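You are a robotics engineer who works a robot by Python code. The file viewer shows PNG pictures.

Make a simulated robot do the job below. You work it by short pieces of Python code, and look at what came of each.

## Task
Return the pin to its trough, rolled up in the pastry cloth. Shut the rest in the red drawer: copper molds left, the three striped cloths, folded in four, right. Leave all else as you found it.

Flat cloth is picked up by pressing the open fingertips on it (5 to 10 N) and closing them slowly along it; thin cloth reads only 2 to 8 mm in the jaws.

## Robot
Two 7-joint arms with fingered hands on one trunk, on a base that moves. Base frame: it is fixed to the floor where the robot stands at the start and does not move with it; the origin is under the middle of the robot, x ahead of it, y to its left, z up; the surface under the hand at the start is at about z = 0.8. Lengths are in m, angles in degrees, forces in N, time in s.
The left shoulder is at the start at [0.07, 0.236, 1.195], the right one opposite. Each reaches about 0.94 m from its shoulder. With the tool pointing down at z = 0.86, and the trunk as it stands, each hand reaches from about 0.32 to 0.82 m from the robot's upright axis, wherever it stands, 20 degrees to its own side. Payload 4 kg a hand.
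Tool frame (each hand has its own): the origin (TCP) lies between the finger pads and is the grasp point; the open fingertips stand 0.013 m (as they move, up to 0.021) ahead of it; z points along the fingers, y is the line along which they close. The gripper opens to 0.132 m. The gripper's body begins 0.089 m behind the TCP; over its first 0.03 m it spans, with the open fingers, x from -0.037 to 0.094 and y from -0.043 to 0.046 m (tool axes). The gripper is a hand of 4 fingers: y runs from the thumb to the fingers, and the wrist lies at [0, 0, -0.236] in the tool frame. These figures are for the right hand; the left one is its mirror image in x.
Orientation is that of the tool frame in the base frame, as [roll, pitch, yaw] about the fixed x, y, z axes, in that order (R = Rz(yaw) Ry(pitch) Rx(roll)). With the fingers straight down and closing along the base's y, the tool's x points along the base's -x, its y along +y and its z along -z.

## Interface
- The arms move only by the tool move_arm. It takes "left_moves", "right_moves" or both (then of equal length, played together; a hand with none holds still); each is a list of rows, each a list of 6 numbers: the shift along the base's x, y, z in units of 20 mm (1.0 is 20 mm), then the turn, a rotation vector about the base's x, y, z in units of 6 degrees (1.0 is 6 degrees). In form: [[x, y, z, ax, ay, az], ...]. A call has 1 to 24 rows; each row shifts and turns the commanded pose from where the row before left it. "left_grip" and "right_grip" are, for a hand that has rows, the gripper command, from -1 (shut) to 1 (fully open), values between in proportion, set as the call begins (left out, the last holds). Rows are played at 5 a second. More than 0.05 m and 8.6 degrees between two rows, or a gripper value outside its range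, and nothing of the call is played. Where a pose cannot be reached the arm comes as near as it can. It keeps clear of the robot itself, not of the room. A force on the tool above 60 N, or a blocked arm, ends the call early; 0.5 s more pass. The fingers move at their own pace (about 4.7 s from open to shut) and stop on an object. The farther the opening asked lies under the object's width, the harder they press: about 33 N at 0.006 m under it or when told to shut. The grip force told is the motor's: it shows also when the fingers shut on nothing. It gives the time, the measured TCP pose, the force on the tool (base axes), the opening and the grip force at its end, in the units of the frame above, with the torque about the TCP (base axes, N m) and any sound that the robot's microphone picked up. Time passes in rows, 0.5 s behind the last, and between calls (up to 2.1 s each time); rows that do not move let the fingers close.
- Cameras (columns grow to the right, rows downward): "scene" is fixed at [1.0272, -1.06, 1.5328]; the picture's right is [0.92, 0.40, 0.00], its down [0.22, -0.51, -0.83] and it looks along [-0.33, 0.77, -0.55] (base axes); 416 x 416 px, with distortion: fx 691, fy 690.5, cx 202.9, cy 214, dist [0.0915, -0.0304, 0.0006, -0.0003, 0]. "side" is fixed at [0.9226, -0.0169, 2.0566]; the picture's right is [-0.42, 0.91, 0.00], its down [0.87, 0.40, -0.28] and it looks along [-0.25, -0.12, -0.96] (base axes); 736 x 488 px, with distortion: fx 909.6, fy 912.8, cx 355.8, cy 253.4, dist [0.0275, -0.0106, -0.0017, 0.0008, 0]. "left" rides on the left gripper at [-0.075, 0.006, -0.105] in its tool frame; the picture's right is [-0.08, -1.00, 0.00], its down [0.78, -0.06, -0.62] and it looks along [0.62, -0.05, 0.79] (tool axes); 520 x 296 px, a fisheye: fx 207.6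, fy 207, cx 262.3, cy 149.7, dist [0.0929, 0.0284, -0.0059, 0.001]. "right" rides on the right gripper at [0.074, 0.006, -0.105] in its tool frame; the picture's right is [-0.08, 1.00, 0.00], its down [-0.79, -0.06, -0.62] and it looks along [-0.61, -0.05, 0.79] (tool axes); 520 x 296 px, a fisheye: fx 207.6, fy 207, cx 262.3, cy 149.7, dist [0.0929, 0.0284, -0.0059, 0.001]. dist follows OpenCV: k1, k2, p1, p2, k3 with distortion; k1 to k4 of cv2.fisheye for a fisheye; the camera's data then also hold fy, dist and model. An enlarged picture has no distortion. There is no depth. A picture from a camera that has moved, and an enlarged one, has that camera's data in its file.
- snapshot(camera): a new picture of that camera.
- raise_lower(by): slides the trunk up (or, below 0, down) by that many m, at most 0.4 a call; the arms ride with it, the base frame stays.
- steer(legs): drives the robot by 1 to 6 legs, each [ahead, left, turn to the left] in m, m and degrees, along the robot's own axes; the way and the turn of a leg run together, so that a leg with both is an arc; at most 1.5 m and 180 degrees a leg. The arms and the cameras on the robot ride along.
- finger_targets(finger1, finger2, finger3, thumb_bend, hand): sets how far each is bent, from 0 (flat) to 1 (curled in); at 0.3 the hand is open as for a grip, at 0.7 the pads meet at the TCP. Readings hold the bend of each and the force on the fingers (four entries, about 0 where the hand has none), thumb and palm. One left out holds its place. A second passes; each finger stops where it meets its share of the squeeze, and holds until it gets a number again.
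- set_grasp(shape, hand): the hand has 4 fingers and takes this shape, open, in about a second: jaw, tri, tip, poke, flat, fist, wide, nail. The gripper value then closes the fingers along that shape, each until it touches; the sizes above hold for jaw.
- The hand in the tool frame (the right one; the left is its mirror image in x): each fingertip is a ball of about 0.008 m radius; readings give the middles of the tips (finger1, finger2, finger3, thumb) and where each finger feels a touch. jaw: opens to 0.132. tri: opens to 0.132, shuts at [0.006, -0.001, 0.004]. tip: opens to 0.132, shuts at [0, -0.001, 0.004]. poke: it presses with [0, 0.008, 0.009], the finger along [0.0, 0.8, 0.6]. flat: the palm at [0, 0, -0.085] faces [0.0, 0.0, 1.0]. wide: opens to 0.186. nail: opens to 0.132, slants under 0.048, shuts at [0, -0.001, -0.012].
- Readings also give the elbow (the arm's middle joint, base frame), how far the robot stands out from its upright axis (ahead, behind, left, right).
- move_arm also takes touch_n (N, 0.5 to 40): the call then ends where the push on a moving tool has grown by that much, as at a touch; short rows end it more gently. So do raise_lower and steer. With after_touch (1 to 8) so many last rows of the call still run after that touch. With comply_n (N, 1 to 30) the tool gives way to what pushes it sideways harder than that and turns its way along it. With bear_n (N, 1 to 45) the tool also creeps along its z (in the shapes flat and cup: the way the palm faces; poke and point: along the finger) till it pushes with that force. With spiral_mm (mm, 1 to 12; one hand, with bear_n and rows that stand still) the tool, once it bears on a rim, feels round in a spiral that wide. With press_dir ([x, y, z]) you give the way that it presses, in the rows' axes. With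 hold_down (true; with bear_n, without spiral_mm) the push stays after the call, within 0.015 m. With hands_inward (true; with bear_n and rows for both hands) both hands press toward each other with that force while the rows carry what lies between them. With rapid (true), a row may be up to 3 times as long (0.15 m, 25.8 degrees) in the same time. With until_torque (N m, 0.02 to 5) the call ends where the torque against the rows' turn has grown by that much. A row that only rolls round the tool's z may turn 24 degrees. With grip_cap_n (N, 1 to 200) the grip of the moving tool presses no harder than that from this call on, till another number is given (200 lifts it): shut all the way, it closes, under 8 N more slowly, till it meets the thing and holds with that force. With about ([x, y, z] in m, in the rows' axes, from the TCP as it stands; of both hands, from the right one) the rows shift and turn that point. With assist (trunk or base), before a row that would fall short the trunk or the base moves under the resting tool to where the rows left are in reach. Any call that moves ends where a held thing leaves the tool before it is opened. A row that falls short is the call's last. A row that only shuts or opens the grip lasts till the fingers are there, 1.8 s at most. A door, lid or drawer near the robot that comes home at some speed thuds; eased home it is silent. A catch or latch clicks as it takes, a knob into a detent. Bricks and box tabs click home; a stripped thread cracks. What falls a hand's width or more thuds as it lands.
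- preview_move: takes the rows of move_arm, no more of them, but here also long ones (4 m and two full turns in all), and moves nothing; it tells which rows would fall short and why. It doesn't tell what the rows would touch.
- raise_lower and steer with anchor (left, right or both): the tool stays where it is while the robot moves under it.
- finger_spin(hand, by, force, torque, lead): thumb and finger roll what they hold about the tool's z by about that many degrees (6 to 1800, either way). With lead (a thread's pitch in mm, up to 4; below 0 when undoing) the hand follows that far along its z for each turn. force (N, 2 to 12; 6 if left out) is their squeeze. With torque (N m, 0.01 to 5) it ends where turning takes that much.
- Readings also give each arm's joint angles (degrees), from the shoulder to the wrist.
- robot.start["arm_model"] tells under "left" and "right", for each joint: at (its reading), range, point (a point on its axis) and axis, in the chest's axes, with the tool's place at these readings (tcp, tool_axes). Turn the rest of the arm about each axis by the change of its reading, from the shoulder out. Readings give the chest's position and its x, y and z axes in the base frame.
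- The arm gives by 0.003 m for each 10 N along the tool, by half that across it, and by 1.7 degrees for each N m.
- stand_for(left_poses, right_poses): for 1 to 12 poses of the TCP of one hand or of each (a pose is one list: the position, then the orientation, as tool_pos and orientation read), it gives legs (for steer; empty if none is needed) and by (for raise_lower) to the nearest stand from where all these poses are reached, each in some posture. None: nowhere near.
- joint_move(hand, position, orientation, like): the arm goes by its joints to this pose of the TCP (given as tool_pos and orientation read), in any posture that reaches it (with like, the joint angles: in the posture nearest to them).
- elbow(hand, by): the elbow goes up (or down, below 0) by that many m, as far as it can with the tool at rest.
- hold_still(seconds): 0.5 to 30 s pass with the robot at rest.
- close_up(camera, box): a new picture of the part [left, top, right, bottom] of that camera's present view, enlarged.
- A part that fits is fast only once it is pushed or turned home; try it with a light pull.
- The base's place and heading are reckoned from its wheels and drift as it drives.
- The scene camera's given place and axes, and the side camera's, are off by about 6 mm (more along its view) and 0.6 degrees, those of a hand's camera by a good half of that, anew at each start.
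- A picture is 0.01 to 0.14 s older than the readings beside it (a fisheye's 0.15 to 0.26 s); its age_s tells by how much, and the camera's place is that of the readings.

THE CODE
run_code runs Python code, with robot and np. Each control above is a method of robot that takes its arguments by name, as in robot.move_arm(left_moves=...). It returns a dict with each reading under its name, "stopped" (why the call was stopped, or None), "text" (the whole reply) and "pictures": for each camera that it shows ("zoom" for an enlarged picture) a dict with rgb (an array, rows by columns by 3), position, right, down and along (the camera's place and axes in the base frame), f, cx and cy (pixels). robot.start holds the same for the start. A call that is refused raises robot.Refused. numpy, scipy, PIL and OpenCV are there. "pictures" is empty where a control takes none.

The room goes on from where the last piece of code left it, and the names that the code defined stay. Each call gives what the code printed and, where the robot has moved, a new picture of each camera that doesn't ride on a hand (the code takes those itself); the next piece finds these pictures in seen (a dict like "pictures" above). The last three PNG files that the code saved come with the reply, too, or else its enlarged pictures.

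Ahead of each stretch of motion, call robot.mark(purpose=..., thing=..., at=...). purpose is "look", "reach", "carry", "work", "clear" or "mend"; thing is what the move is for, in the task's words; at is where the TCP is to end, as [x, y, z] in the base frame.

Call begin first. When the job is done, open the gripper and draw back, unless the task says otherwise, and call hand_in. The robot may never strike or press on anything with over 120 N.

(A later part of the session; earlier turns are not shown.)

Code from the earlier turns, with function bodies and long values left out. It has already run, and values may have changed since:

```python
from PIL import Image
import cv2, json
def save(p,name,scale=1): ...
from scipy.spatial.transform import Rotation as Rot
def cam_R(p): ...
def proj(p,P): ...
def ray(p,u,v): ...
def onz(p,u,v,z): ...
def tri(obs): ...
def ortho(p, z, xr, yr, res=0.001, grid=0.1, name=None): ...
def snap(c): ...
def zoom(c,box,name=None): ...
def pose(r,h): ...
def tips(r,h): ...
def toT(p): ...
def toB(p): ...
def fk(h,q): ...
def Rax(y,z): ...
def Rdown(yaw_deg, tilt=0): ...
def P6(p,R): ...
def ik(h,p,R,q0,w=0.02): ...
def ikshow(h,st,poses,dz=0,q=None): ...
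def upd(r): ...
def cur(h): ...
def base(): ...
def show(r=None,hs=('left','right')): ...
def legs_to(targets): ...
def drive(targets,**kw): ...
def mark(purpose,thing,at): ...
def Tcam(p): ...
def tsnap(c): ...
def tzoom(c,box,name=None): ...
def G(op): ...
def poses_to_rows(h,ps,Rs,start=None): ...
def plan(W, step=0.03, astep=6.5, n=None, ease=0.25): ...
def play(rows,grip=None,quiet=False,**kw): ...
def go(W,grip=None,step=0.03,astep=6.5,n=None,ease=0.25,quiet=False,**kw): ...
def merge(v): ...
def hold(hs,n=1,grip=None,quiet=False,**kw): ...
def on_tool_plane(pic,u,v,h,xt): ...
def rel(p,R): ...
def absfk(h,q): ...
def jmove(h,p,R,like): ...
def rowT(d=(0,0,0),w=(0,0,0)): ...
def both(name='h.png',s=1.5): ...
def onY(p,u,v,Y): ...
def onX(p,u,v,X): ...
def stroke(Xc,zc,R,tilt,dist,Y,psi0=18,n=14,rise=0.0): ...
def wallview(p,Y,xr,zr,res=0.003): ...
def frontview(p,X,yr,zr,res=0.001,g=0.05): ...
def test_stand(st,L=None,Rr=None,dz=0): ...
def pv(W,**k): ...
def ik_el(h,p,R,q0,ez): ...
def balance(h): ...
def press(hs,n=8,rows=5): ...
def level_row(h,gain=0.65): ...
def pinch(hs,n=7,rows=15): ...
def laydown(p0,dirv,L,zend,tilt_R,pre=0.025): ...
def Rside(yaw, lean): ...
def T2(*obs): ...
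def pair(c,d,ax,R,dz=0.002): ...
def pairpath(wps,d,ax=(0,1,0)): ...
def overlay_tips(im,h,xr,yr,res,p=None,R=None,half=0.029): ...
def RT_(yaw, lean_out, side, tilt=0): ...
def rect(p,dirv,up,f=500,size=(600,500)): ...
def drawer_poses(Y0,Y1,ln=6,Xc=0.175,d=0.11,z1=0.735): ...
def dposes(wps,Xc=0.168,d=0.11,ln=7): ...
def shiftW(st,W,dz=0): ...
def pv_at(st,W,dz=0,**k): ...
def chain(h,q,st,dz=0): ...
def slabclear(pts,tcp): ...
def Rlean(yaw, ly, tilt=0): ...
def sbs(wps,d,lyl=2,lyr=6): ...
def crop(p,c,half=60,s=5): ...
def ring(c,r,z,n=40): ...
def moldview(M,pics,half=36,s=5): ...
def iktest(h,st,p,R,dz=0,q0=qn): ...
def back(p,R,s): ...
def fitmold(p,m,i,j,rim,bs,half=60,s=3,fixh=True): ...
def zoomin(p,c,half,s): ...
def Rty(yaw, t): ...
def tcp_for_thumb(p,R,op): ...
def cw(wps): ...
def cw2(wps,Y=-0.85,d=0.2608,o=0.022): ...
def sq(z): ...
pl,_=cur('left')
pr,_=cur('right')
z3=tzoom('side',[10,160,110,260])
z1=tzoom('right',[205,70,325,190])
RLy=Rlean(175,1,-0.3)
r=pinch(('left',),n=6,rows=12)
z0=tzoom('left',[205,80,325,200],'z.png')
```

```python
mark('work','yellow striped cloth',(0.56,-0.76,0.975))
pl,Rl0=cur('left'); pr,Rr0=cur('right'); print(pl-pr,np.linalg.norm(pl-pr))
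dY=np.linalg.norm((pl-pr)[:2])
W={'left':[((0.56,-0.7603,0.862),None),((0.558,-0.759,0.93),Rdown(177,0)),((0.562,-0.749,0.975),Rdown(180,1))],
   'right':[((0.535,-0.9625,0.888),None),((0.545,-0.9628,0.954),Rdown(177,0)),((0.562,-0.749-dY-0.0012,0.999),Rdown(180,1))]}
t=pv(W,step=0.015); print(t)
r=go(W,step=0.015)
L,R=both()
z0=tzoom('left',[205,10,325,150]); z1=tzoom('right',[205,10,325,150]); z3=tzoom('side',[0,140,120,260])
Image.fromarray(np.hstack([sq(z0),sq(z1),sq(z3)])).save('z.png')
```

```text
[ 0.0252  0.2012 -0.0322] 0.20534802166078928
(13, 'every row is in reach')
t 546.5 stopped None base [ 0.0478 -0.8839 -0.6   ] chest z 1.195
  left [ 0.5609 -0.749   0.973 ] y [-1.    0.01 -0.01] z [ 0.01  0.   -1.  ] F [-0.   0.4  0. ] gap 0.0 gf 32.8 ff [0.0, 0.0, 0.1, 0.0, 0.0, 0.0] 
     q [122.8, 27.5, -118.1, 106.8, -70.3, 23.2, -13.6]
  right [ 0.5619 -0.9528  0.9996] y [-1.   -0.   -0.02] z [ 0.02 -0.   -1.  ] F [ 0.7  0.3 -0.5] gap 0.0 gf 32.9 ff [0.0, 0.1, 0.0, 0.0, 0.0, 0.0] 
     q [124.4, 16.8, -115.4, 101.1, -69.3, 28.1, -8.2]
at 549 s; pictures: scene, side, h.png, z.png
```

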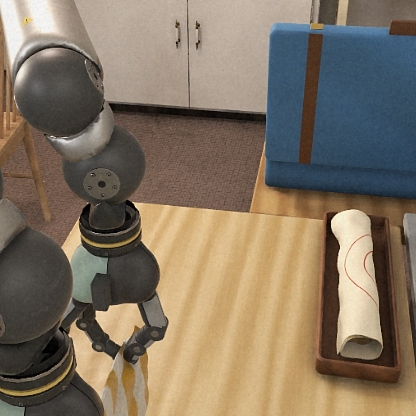

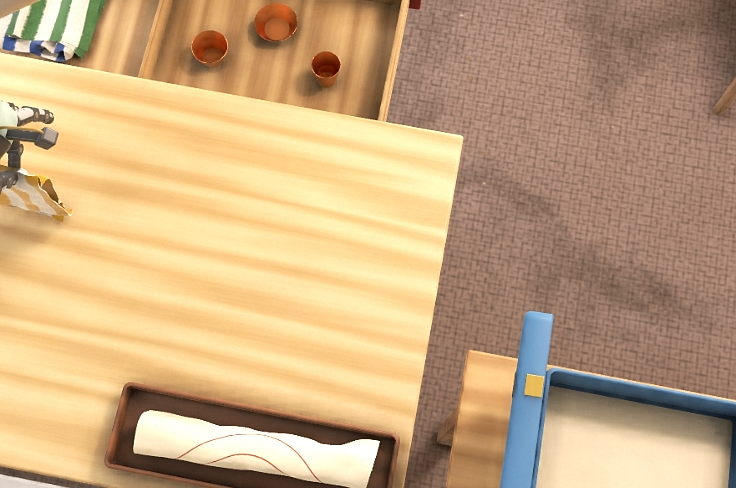

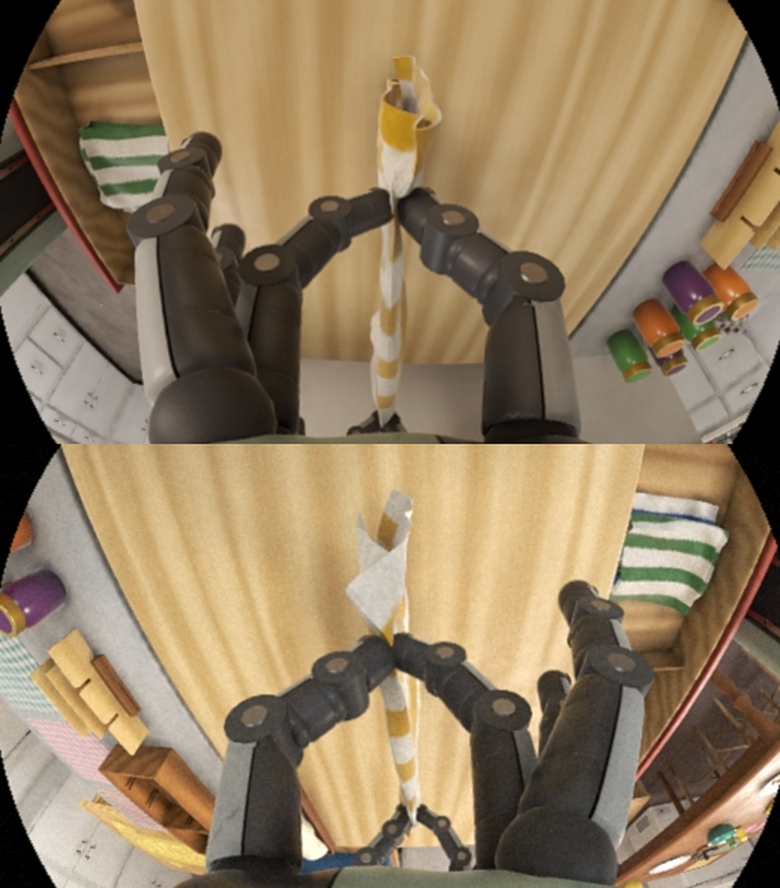

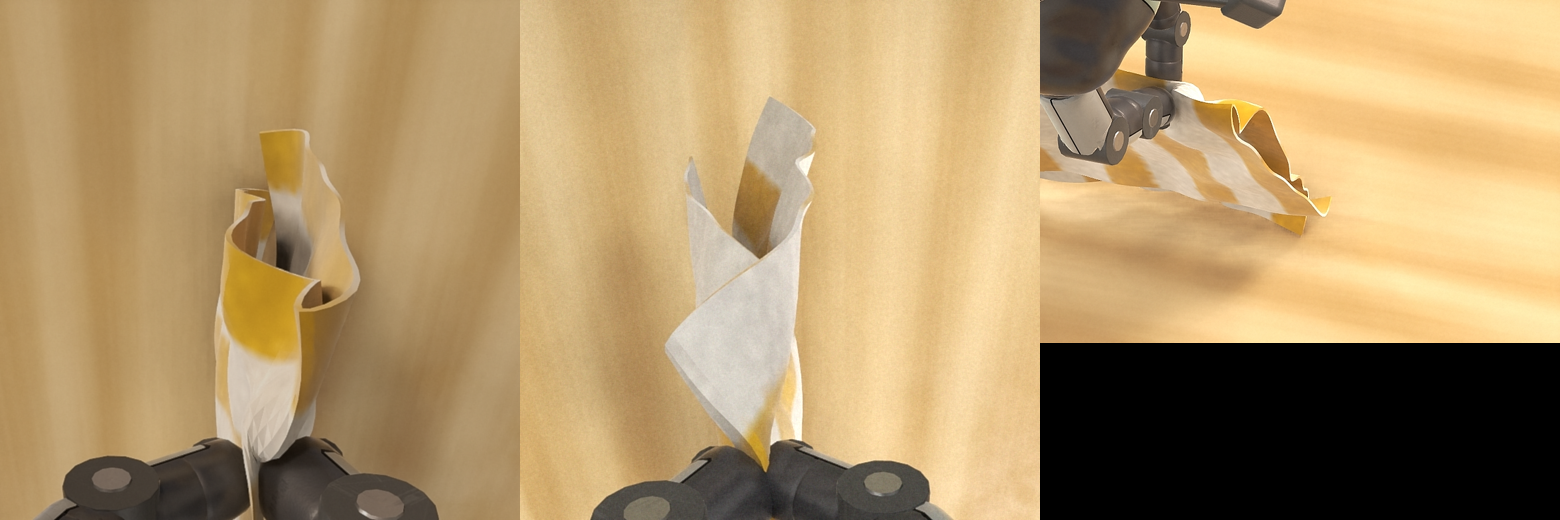

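```python
dd2=abs(cur('left')[0][1]-cur('right')[0][1])+0.001
def cw3(wps): return cw2(wps,Y=-0.851,d=dd2,o=0.026)
W=cw3([(0.632,0.988,3,0),(0.612,0.962,2,10),(0.54,0.897,0,45),(0.468,0.834,-2,84)])
W2=cw3([(0.418,0.823,-2,88)])
t=pv({h:W[h]+W2[h] for h in W},step=0.018); print(t)
if 'every' in t[1]:
    r=go(W,step=0.018,ease=0.15)
    r=go(W2,n=6,ease=0,grip={'left':G(0.03),'right':G(0.03)},quiet=True)
    mark('clear','yellow striped cloth',(0.45,-0.75,0.91))
    W={'left':[((0.42,-0.749,0.85),Rdown(180,-1)),((0.445,-0.749,0.91),Rdown(180,0))],
       'right':[((0.395,-0.953,0.85),Rdown(180,-1)),((0.445,-0.953,0.91),Rdown(180,0))]}
    r=go(W,step=0.026)
    L,R=both()
    a=ortho(L,0.803,(0.33,0.70),(-1.08,-0.63),res=0.001,grid=0.05)
    b=ortho(R,0.803,(0.33,0.70),(-1.08,-0.63),res=0.001,grid=0.05)
    Image.fromarray(np.hstack([a,b])).resize((1350,555),Image.LANCZOS).save('o.png')
```

```text
(24, 'every row is in reach')
t 556.6 stopped None base [ 0.0478 -0.8839 -0.6   ] chest z 1.1936
  left [ 0.4811 -0.7482  0.8319] y [-1.   -0.    0.03] z [-0.03  0.   -1.  ] F [-0.  -0.1 -0.2] gap 0.0 gf 33.3 ff [0.1, 0.0, 0.0, 0.0, 0.0, 0.0] 
     q [108.9, 29.0, -123.3, 118.7, -61.7, 5.1, -3.7]
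  right [ 0.4549 -0.9536  0.8349] y [-1.    0.    0.03] z [-0.03  0.01 -1.  ] F [ 0.5  0.9 -0.1] gap 0.0 gf 32.6 ff [0.0, 0.0, 0.0, 0.0, 0.0, 0.0] 
     q [108.2, 17.9, -119.9, 118.6, -60.4, 5.7, 6.9]
t 560.0 stopped None base [ 0.0478 -0.8839 -0.6   ] chest z 1.1945
  left [ 0.4453 -0.7496  0.9105] y [-1.   -0.    0.01] z [-0.01  0.   -1.  ] F [-0.2  0.6 -0.2] gap 0.0312 gf 0.1 ff [0.0, 0.0, 0.1, 0.0, 0.1, 0.1] 
     q [118.8, 32.3, -117.6, 130.0, -66.1, 11.8, 4.8]
  right [ 0.445  -0.9533  0.9098] y [-1.   -0.    0.01] z [-0.01 -0.   -1.  ] F [ 0.6  0.5 -0.1] gap 0.0308 gf 0.0 ff [0.0, 0.0, 0.0, 0.1, 0.0, 0.0] 
     q [117.1, 20.1, -114.3, 124.5, -64.1, 13.3, 11.2]
at 560 s; pictures: scene, side, h.png, o.png
```

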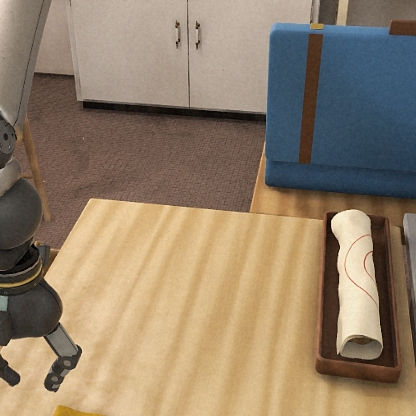

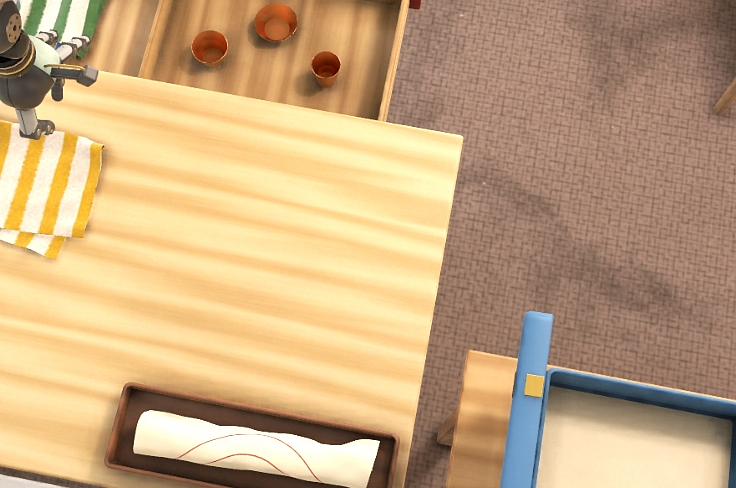

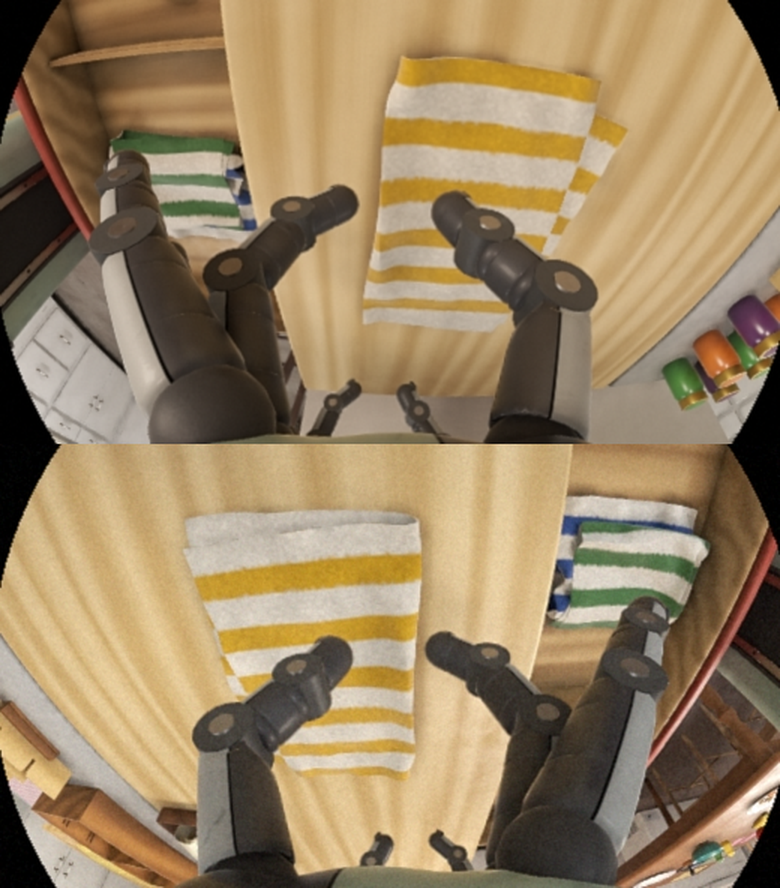

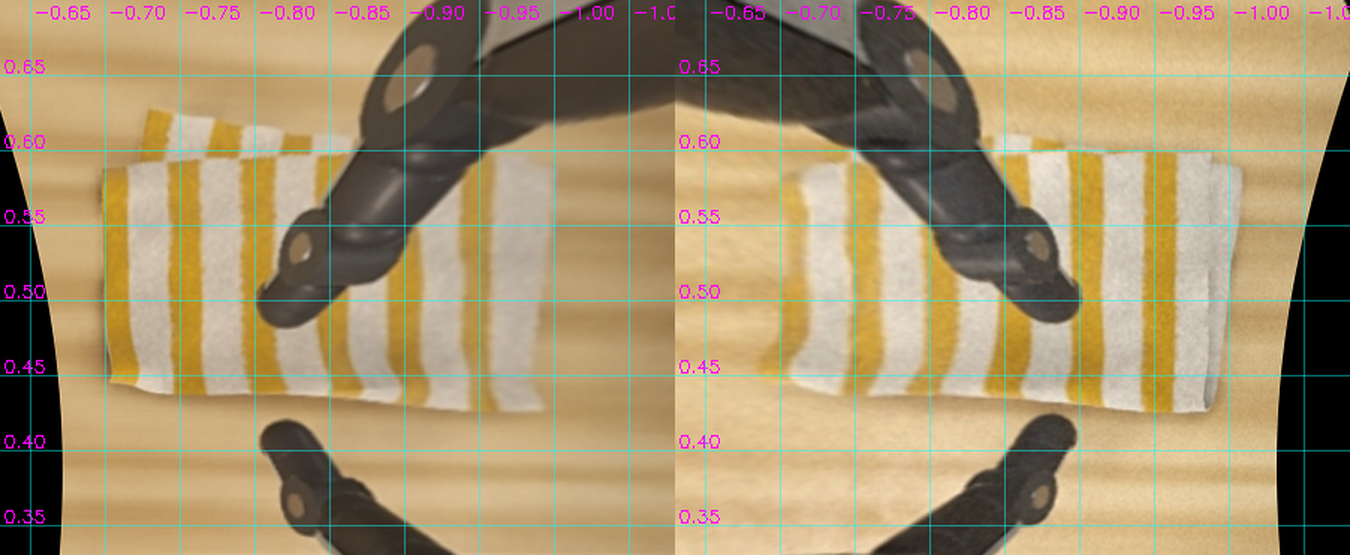

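```python
L39,R39=L,R
z0=tzoom('left',[330,25,430,125]); z3=tzoom('side',[20,130,130,275])
a=ortho(z0,0.802,(0.50,0.65),(-0.78,-0.68),res=0.00025,grid=0.02); b=ortho(z3,0.802,(0.42,0.65),(-0.80,-0.66),res=0.00025*0.23/0.15,grid=0.02)
Image.fromarray(np.hstack([a[:598],b[:598]])).save('o.png')
```

```text
at 560 s; pictures: o.png
```

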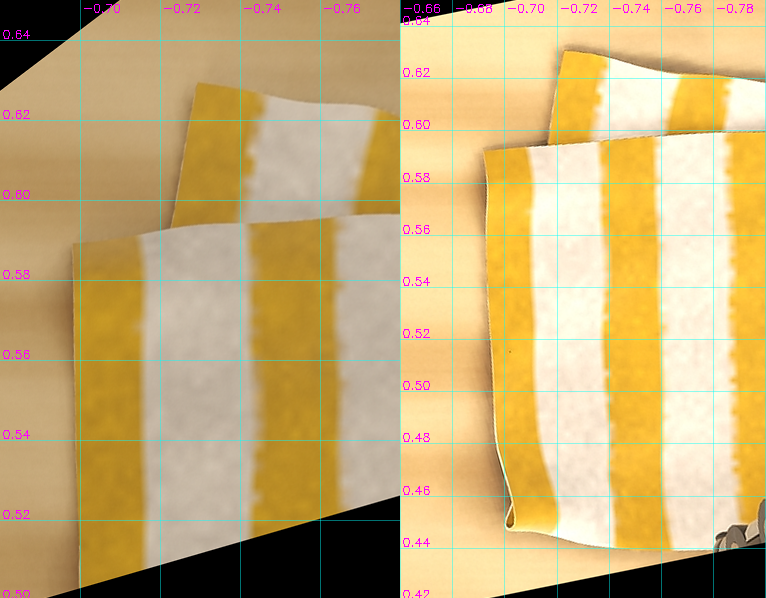

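```python
RS=Rdown(180,-9)
W={'left':[((0.535,-0.712,0.86),Rdown(180,-7)),((0.554,-0.705,0.822),RS)]}
t=pv({'left':W['left']+[((0.59,-0.717,0.816),RS)]}); print(t)
if 'every' in t[1]:
    mark('work','yellow striped cloth',(0.59,-0.717,0.816))
    r=go(W,step=0.022,quiet=True)
    r=press(('left',),n=4.5,rows=5)
    z0=tzoom('left',[230,60,370,200])
    r=play({'left':[rowT((0.0062,-0.0012-0.0003*i,0)) for i in range(6)]},bear_n=4)
    z1=tzoom('left',[230,60,370,200]); z3=tzoom('side',[20,130,130,275])
    Image.fromarray(np.hstack([sq(z0),sq(z1),sq(z3)])).save('z.png'); L,R=both()
```

```text
(8, 'every row is in reach')
left [ 0.5534 -0.7048  0.8152] balance,F,xoff [-1.025  5.056  0.008]
t 565.3 stopped None base [ 0.0478 -0.8839 -0.6   ] chest z 1.194
  left [ 0.5897 -0.7166  0.8151] y [-0.99  0.    0.15] z [-0.15  0.   -0.99] F [-1.5  1.1  8.1] gap 0.0304 gf 0.1 ff [0.0, 0.1, 0.0, 0.1, 1.1, 0.0] 
     q [104.6, 22.5, -127.6, 87.5, -62.5, 22.2, -26.2]
  >> left_touch: [-, -, -, [-0.0043, -0.0268, 0.0142]]
at 565 s; pictures: scene, side, z.png, h.png
```

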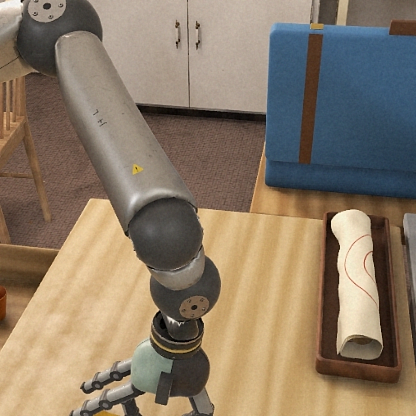

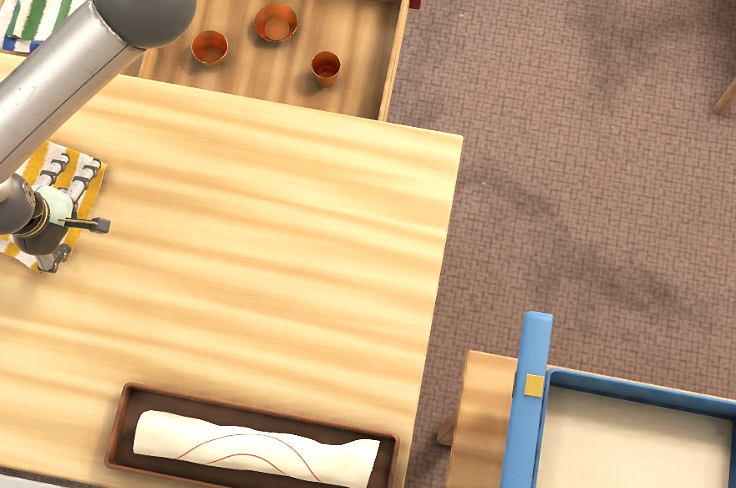

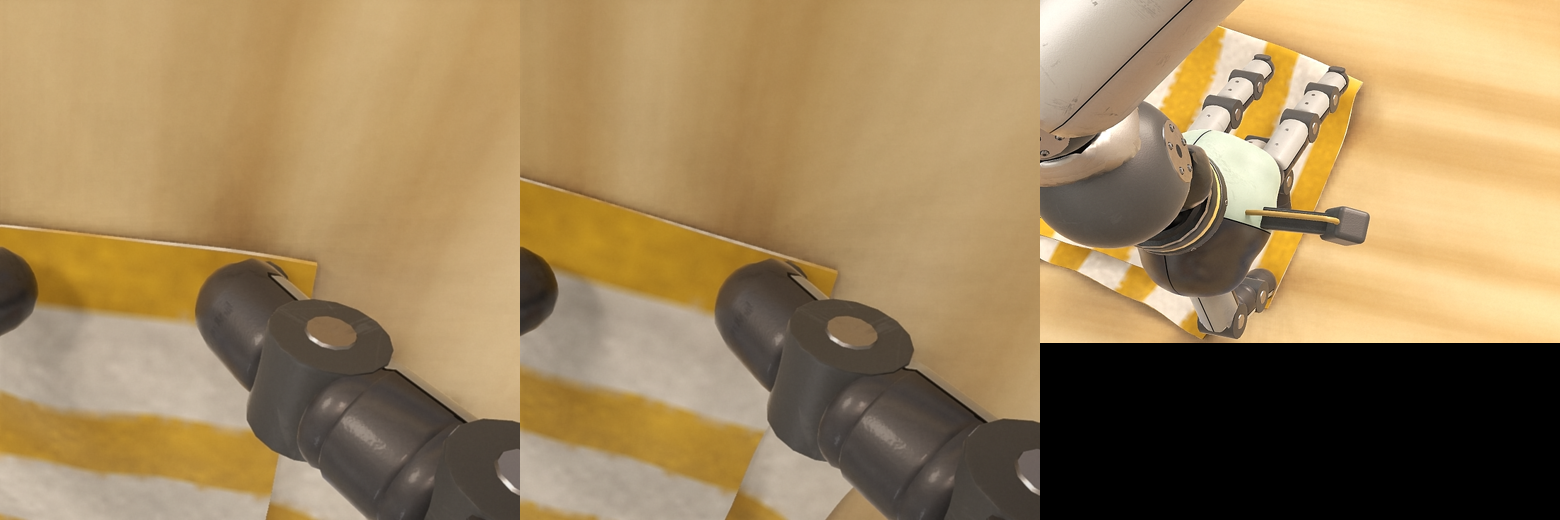

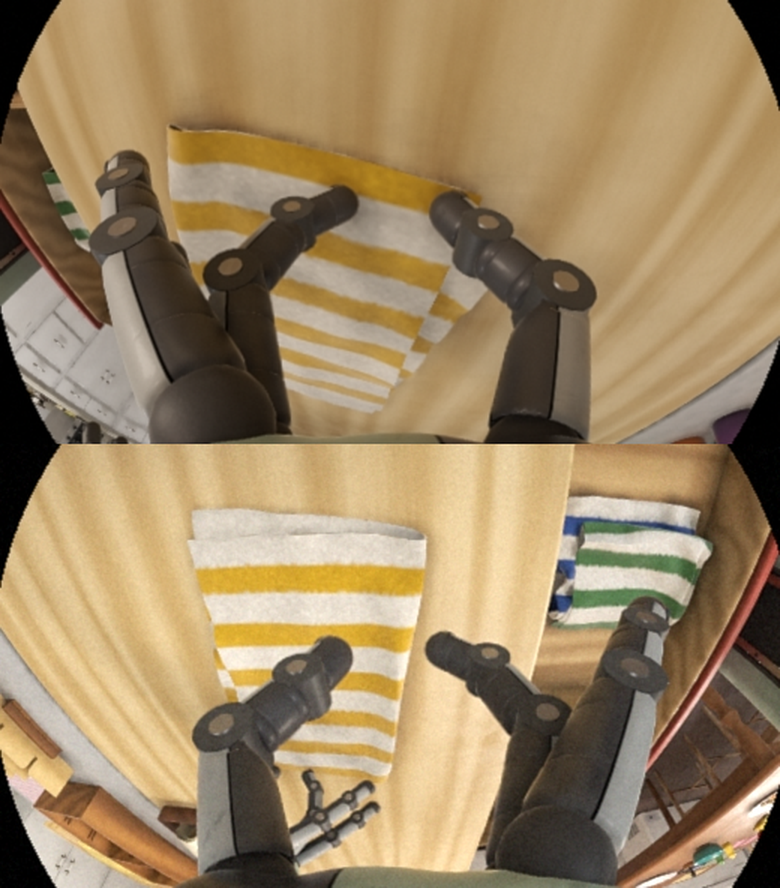

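```python
mark('reach','yellow striped cloth',(0.48,-0.85,0.815))
pl,_=cur('left')
r=go({'left':[(pl+[-0.002,0,0.025],None),((0.515,-0.745,0.915),Rdown(180,0))]},step=0.024,grip={'left':G(0.05)})
L,R=both(); sd=tsnap('side')
a=ortho(L,0.803,(0.38,0.72),(-1.08,-0.63),res=0.001,grid=0.05)
b=ortho(R,0.803,(0.38,0.72),(-1.08,-0.63),res=0.001,grid=0.05)
Image.fromarray(np.hstack([a,b])).resize((1530,578),Image.LANCZOS).save('o.png')
```

```text
t 567.2 stopped None base [ 0.0478 -0.8839 -0.6   ] chest z 1.193
  left [ 0.5153 -0.7451  0.9119] y [-1.    0.    0.01] z [-0.01 -0.01 -1.  ] F [ 0.2  0.4 -0.2] gap 0.0502 gf 0.1 ff [0.0, 0.1, 0.1, 0.1, 0.0, 0.0] 
     q [117.3, 31.0, -118.9, 116.4, -66.8, 14.8, -7.1]
at 567 s; pictures: scene, side, h.png, o.png
```

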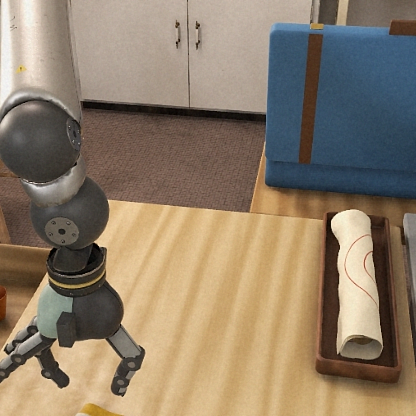

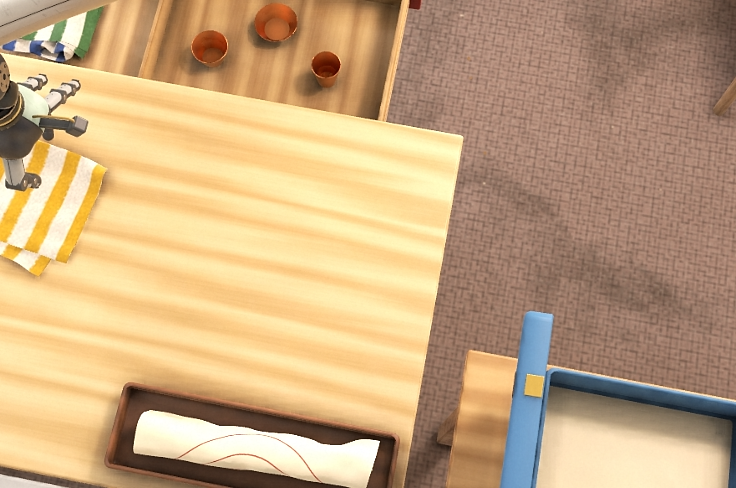

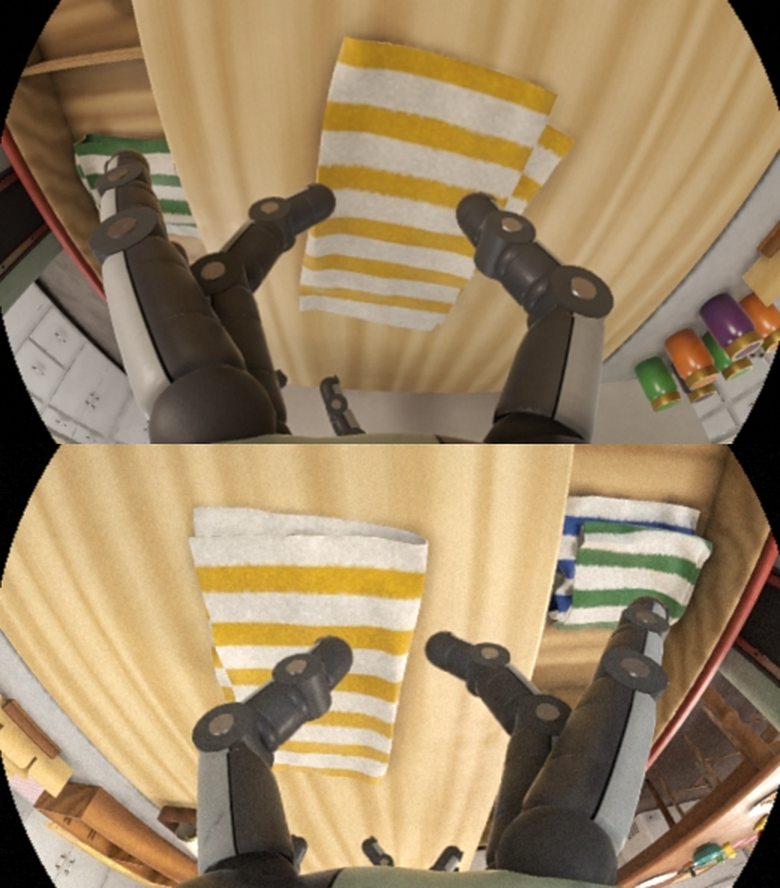

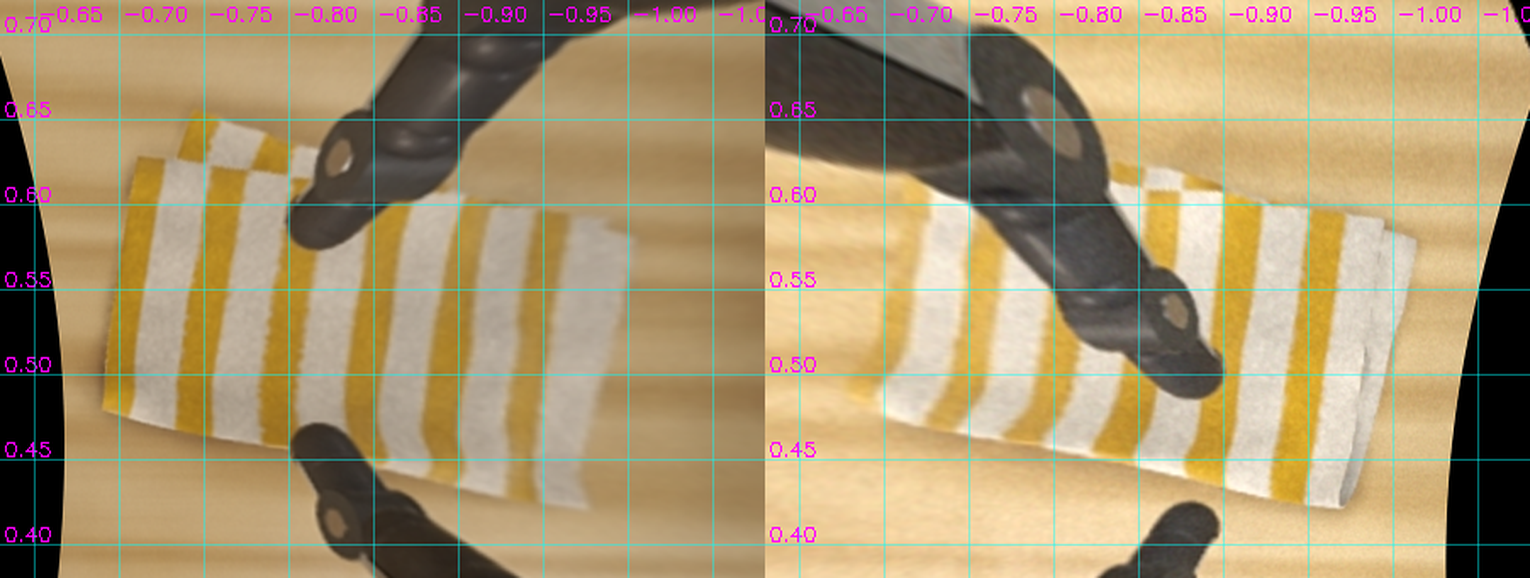

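```python
def RT2(yaw,side,tilt=0,lean=7): return Rty(yaw,side*lean)*Rot.from_euler('x',tilt,degrees=True)
print((RT2(270,1,-5)*RT_(270,7,1,-5).inv()).magnitude(),(RT2(270,-1,-5)*RT_(270,7,-1,-5).inv()).magnitude())
RN=RT2(258,-1,-0.3); RF=RT2(258,1,-0.6)
pn=np.array([0.4745,-0.836,0.84]); pf=np.array([0.585,-0.8595,0.842])
W={'left':[((0.462,-0.765,0.905),RT2(215,-1,0,3)),(pn+[-0.001,0,0.025],RN),(pn,RN)],
   'right':[((0.54,-0.935,0.905),RT2(215,1,0,3)),(pf+[0.002,0,0.025],RF),(pf,RF)]}
t=pv(W); print(t)
if 'every' in t[1]:
    r=go(W,grip={'left':G(0.052),'right':G(0.052)})
    L,R=both()
    a=ortho(L,0.803,(0.38,0.72),(-1.08,-0.63),res=0.001,grid=0.05)
    b=ortho(R,0.803,(0.38,0.72),(-1.08,-0.63),res=0.001,grid=0.05)
    for im in (a,b):
        for p in (pn,pf): cv2.circle(im,(int((-0.63-p[1])/0.001),int((0.72-p[0])/0.001)),3,(255,0,0),1)
    Image.fromarray(np.hstack([a,b])).resize((1530,578),Image.LANCZOS).save('o.png')
```

```text
1.3986024171742017e-17 4.16695671640868e-17
(15, 'every row is in reach')
t 570.8 stopped None base [ 0.0478 -0.8839 -0.6   ] chest z 1.194
  left [ 0.4732 -0.8363  0.8397] y [-0.21 -0.98  0.  ] z [ 0.11 -0.03 -0.99] F [-0.   0.4  0.3] gap 0.0521 gf 0.0 ff [0.0, 0.1, 0.0, 0.0, 0.0, 0.1] 
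     q [103.9, 18.5, -113.6, 120.2, -66.6, -4.7, 87.6]
  right [ 0.5844 -0.8593  0.8418] y [-0.21 -0.98  0.01] z [-0.12  0.01 -0.99] F [ 0.5  0.2 -0.2] gap 0.0517 gf 0.0 ff [0.1, 0.1, 0.0, 0.1, 0.0, 0.0] 
     q [108.5, -4.8, -129.5, 77.0, -53.2, 33.6, -84.2]
at 571 s; pictures: scene, side, h.png, o.png
```

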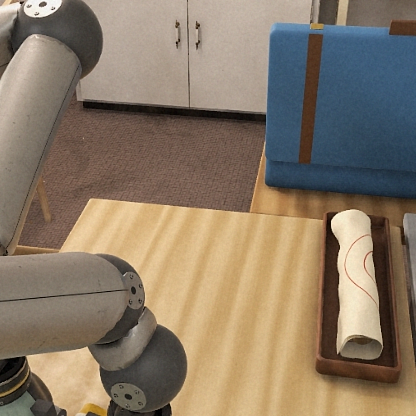

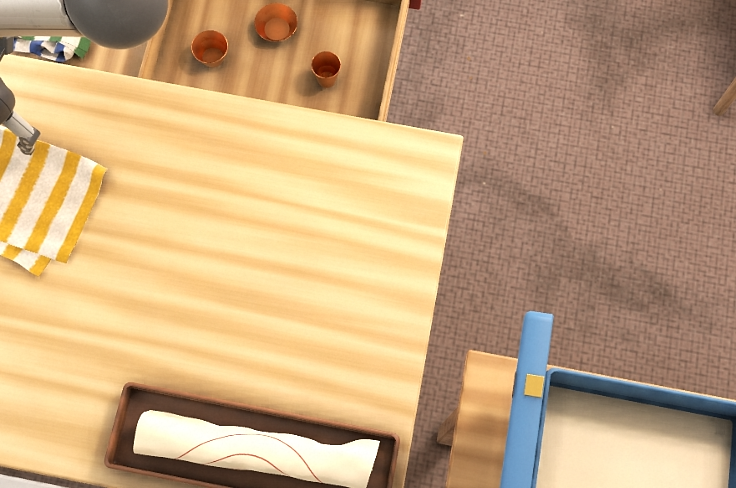

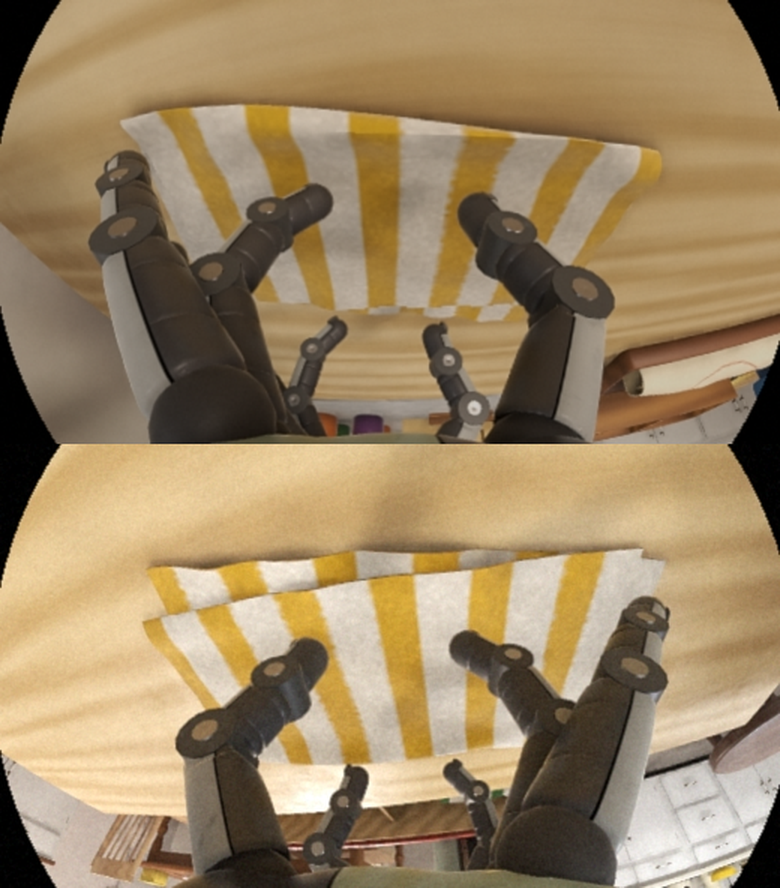

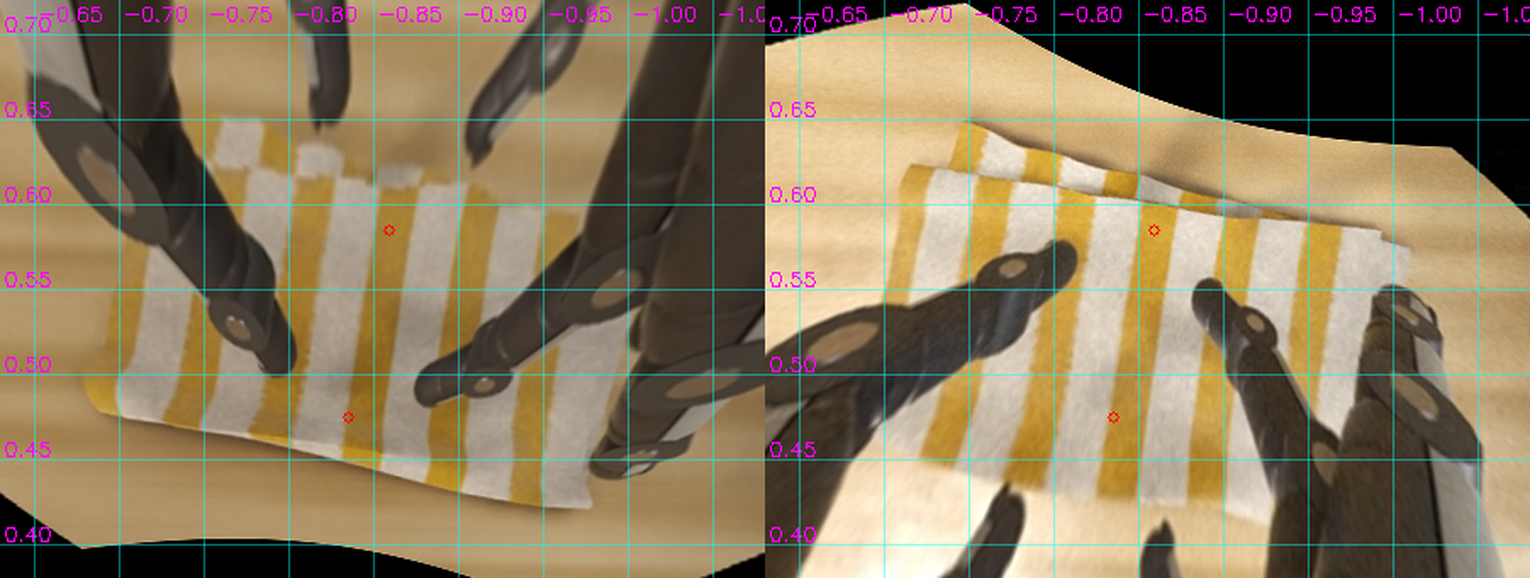

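```python
W={'left':[((0.4715,-0.8355,0.818),RN)],'right':[((0.581,-0.8587,0.820),RF)]}
r=go(W,n=2,quiet=True)
r=press(('left','right'),n=7)
r=pinch(('left','right'),n=7)
L,R=both()
```

```text
left [ 0.4731 -0.8353  0.8123] balance,F,xoff [ 0.233  6.422 -0.005]
right [ 0.5812 -0.8589  0.8134] balance,F,xoff [ 0.242  8.969 -0.013]
t 576.8 stopped None base [ 0.0478 -0.8839 -0.6   ] chest z 1.1937
  left [ 0.4734 -0.8354  0.8125] y [-0.21 -0.98  0.01] z [ 0.12 -0.03 -0.99] F [0.6 1.1 5.8] gap 0.0015 gf 33.2 ff [0.0, 0.0, 0.0, 0.0, 0.4, 0.0] 
     q [100.6, 18.0, -115.6, 118.9, -65.1, -9.0, 86.9]
  right [ 0.5809 -0.858   0.8143] y [-0.2  -0.98  0.01] z [-0.12  0.02 -0.99] F [0.3 0.9 5.4] gap 0.0019 gf 33.6 ff [0.0, 0.0, 0.0, 0.1, 0.0, 0.1] 
     q [104.8, -4.7, -128.9, 75.9, -53.6, 30.2, -85.5]
  >> left_touch: [-, -, -, [-0.0054, -0.0117, 0.0147]]
left [0.07, 0.71, 0.07, 0.69] [[-0.023, 0.0977, -0.0082], [0.0008, 0.0074, 0.0036], [0.0226, 0.0967, -0.0085], [0.0001, -0.01, 0.0035]]
right [0.13, 0.69, 0.11, 0.7] [[0.0232, 0.0905, -0.0016], [0.0, 0.0097, 0.0044], [-0.0227, 0.0924, -0.0039], [-0.0002, -0.0087, 0.0034]]
at 577 s; pictures: scene, side, h.png
```

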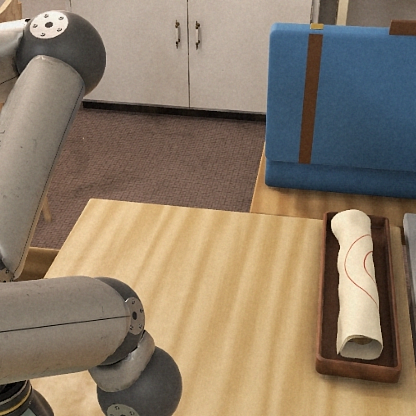

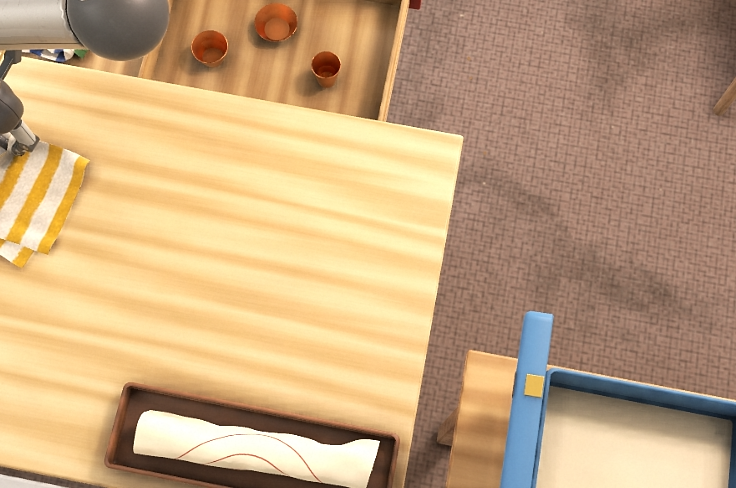

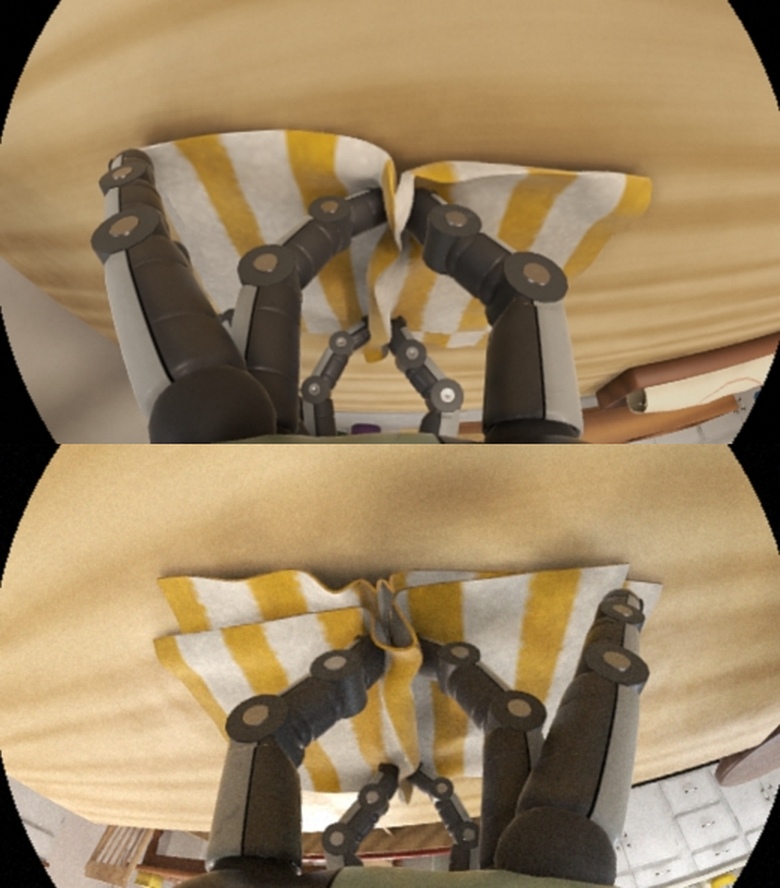

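```python
mark('work','yellow striped cloth',(0.472,-0.847,0.96))
pl,_=cur('left'); pr,_=cur('right'); dd=np.linalg.norm((pl-pr)[:2])+0.0015; u=(pr-pl)*[1,1,0]; u/=np.linalg.norm(u); print(dd)
c=(pl+pr)/2
W={'left':[((pl-u*0.0007)*[1,1,0]+[0,0,0.875],None),((pl-u*0.0007)*[1,1,0]+[0,0,0.925],None),((c[0]-dd/2,c[1],0.962),RT2(270,-1,-0.3))],
   'right':[((pr+u*0.0007)*[1,1,0]+[0,0,0.877],None),((pr+u*0.0007)*[1,1,0]+[0,0,0.927],None),((c[0]+dd/2,c[1],0.964),RT2(270,1,-0.6))]}
t=pv(W,step=0.016); print(t)
r=go(W,step=0.016,astep=4)
L,R=both()
```

```text
0.11133829022704246
(11, 'every row is in reach')
t 579.7 stopped None base [ 0.0478 -0.8839 -0.6   ] chest z 1.1934
  left [ 0.4719 -0.8465  0.9594] y [-0.   -1.    0.01] z [ 0.12 -0.01 -0.99] F [ 1.1  0.8 -0.3] gap 0.0015 gf 33.0 ff [0.0, 0.1, 0.1, 0.0, 0.0, 0.1] 
     q [120.3, 18.0, -107.3, 123.0, -69.5, 13.1, 104.4]
  right [ 0.5816 -0.8475  0.9616] y [ 0.   -1.    0.02] z [-0.13 -0.02 -0.99] F [-0.8  0.3 -0.7] gap 0.0019 gf 33.2 ff [0.0, 0.0, 0.0, 0.1, 0.0, 0.0] 
     q [121.4, -6.3, -126.0, 77.0, -59.8, 45.7, -97.3]
at 581 s; pictures: scene, side, h.png
```

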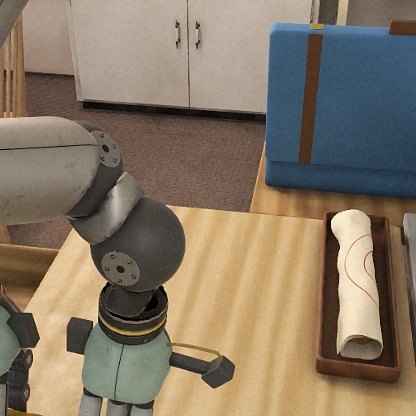

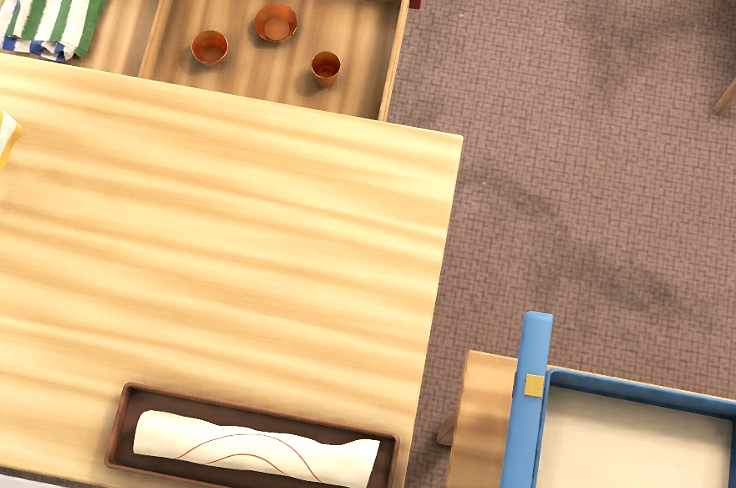

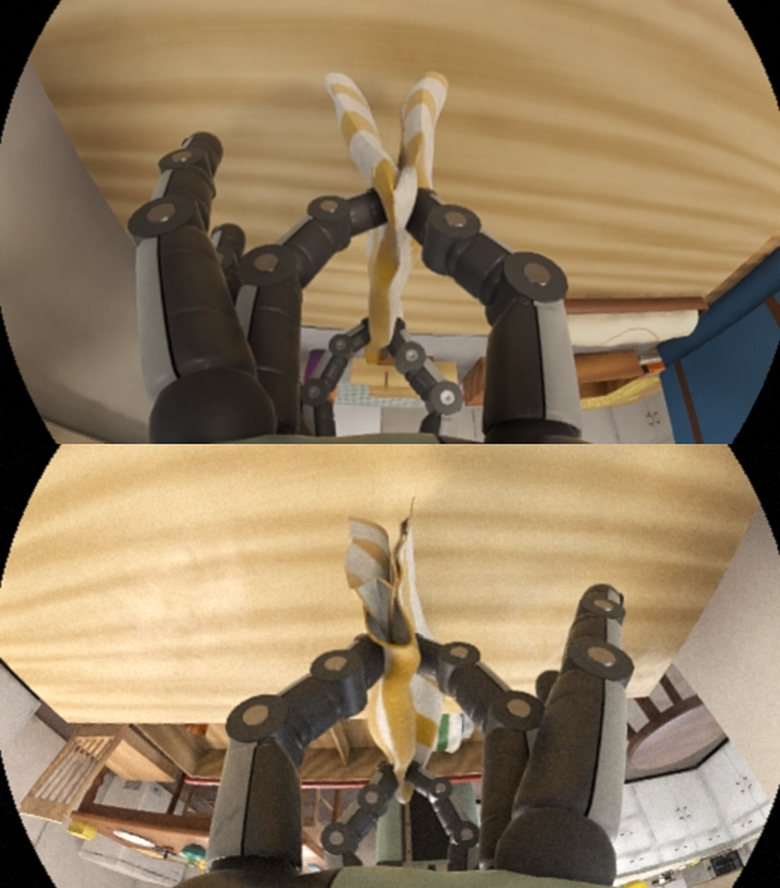

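```python
st=(-0.255,-0.878,0)
dd=0.1112
wp=[(-0.78,0.90,0),(-0.79,0.847,-1),(-0.83,0.828,-3),(-0.89,0.795,-7),(-0.95,0.757,-10),(-0.99,0.748,-10),(-0.98,0.89,-3)]
l,rr=dposes(wp,Xc=0.168,d=dd)
t=pv_at((-0.265,-0.878,0),{'left':l,'right':rr},step=0.04); print(t)
if 'every' in t[1]:
    mark('carry','yellow striped cloth',(0.113,-0.95,0.757))
    r=drive([st]); 
    r=go({'left':l[:1],'right':rr[:1]},step=0.025)
    L,R=both()
    a=ortho(L,0.71,(0.0,0.36),(-1.15,-0.65),res=0.001,grid=0.05)
    b=ortho(R,0.71,(0.0,0.36),(-1.15,-0.65),res=0.001,grid=0.05)
    Image.fromarray(np.vstack([a,b])).resize((750,1080),Image.LANCZOS).save('o.png')
```

```text
(15, 'every row is in reach')
t 586.2 stopped None base [-0.2585 -0.8814  0.2   ] chest z 1.1936
  left [ 0.114  -0.7798  0.8996] y [-0. -1.  0.] z [ 0.12 -0.   -0.99] F [1.3 0.6 0. ] gap 0.0015 gf 32.8 ff [0.0, 0.0, 0.1, 0.0, 0.0, 0.0] 
     q [114.9, 25.2, -112.1, 136.8, -68.4, 1.0, 108.4]
  right [ 0.2248 -0.7802  0.8994] y [-0. -1.  0.] z [-0.12 -0.   -0.99] F [-0.7  0.2 -0.5] gap 0.0019 gf 33.2 ff [0.0, 0.0, 0.0, 0.0, 0.1, 0.1] 
     q [114.5, -10.2, -121.2, 80.9, -57.5, 36.0, -86.9]
at 587 s; pictures: scene, side, h.png, o.png
```

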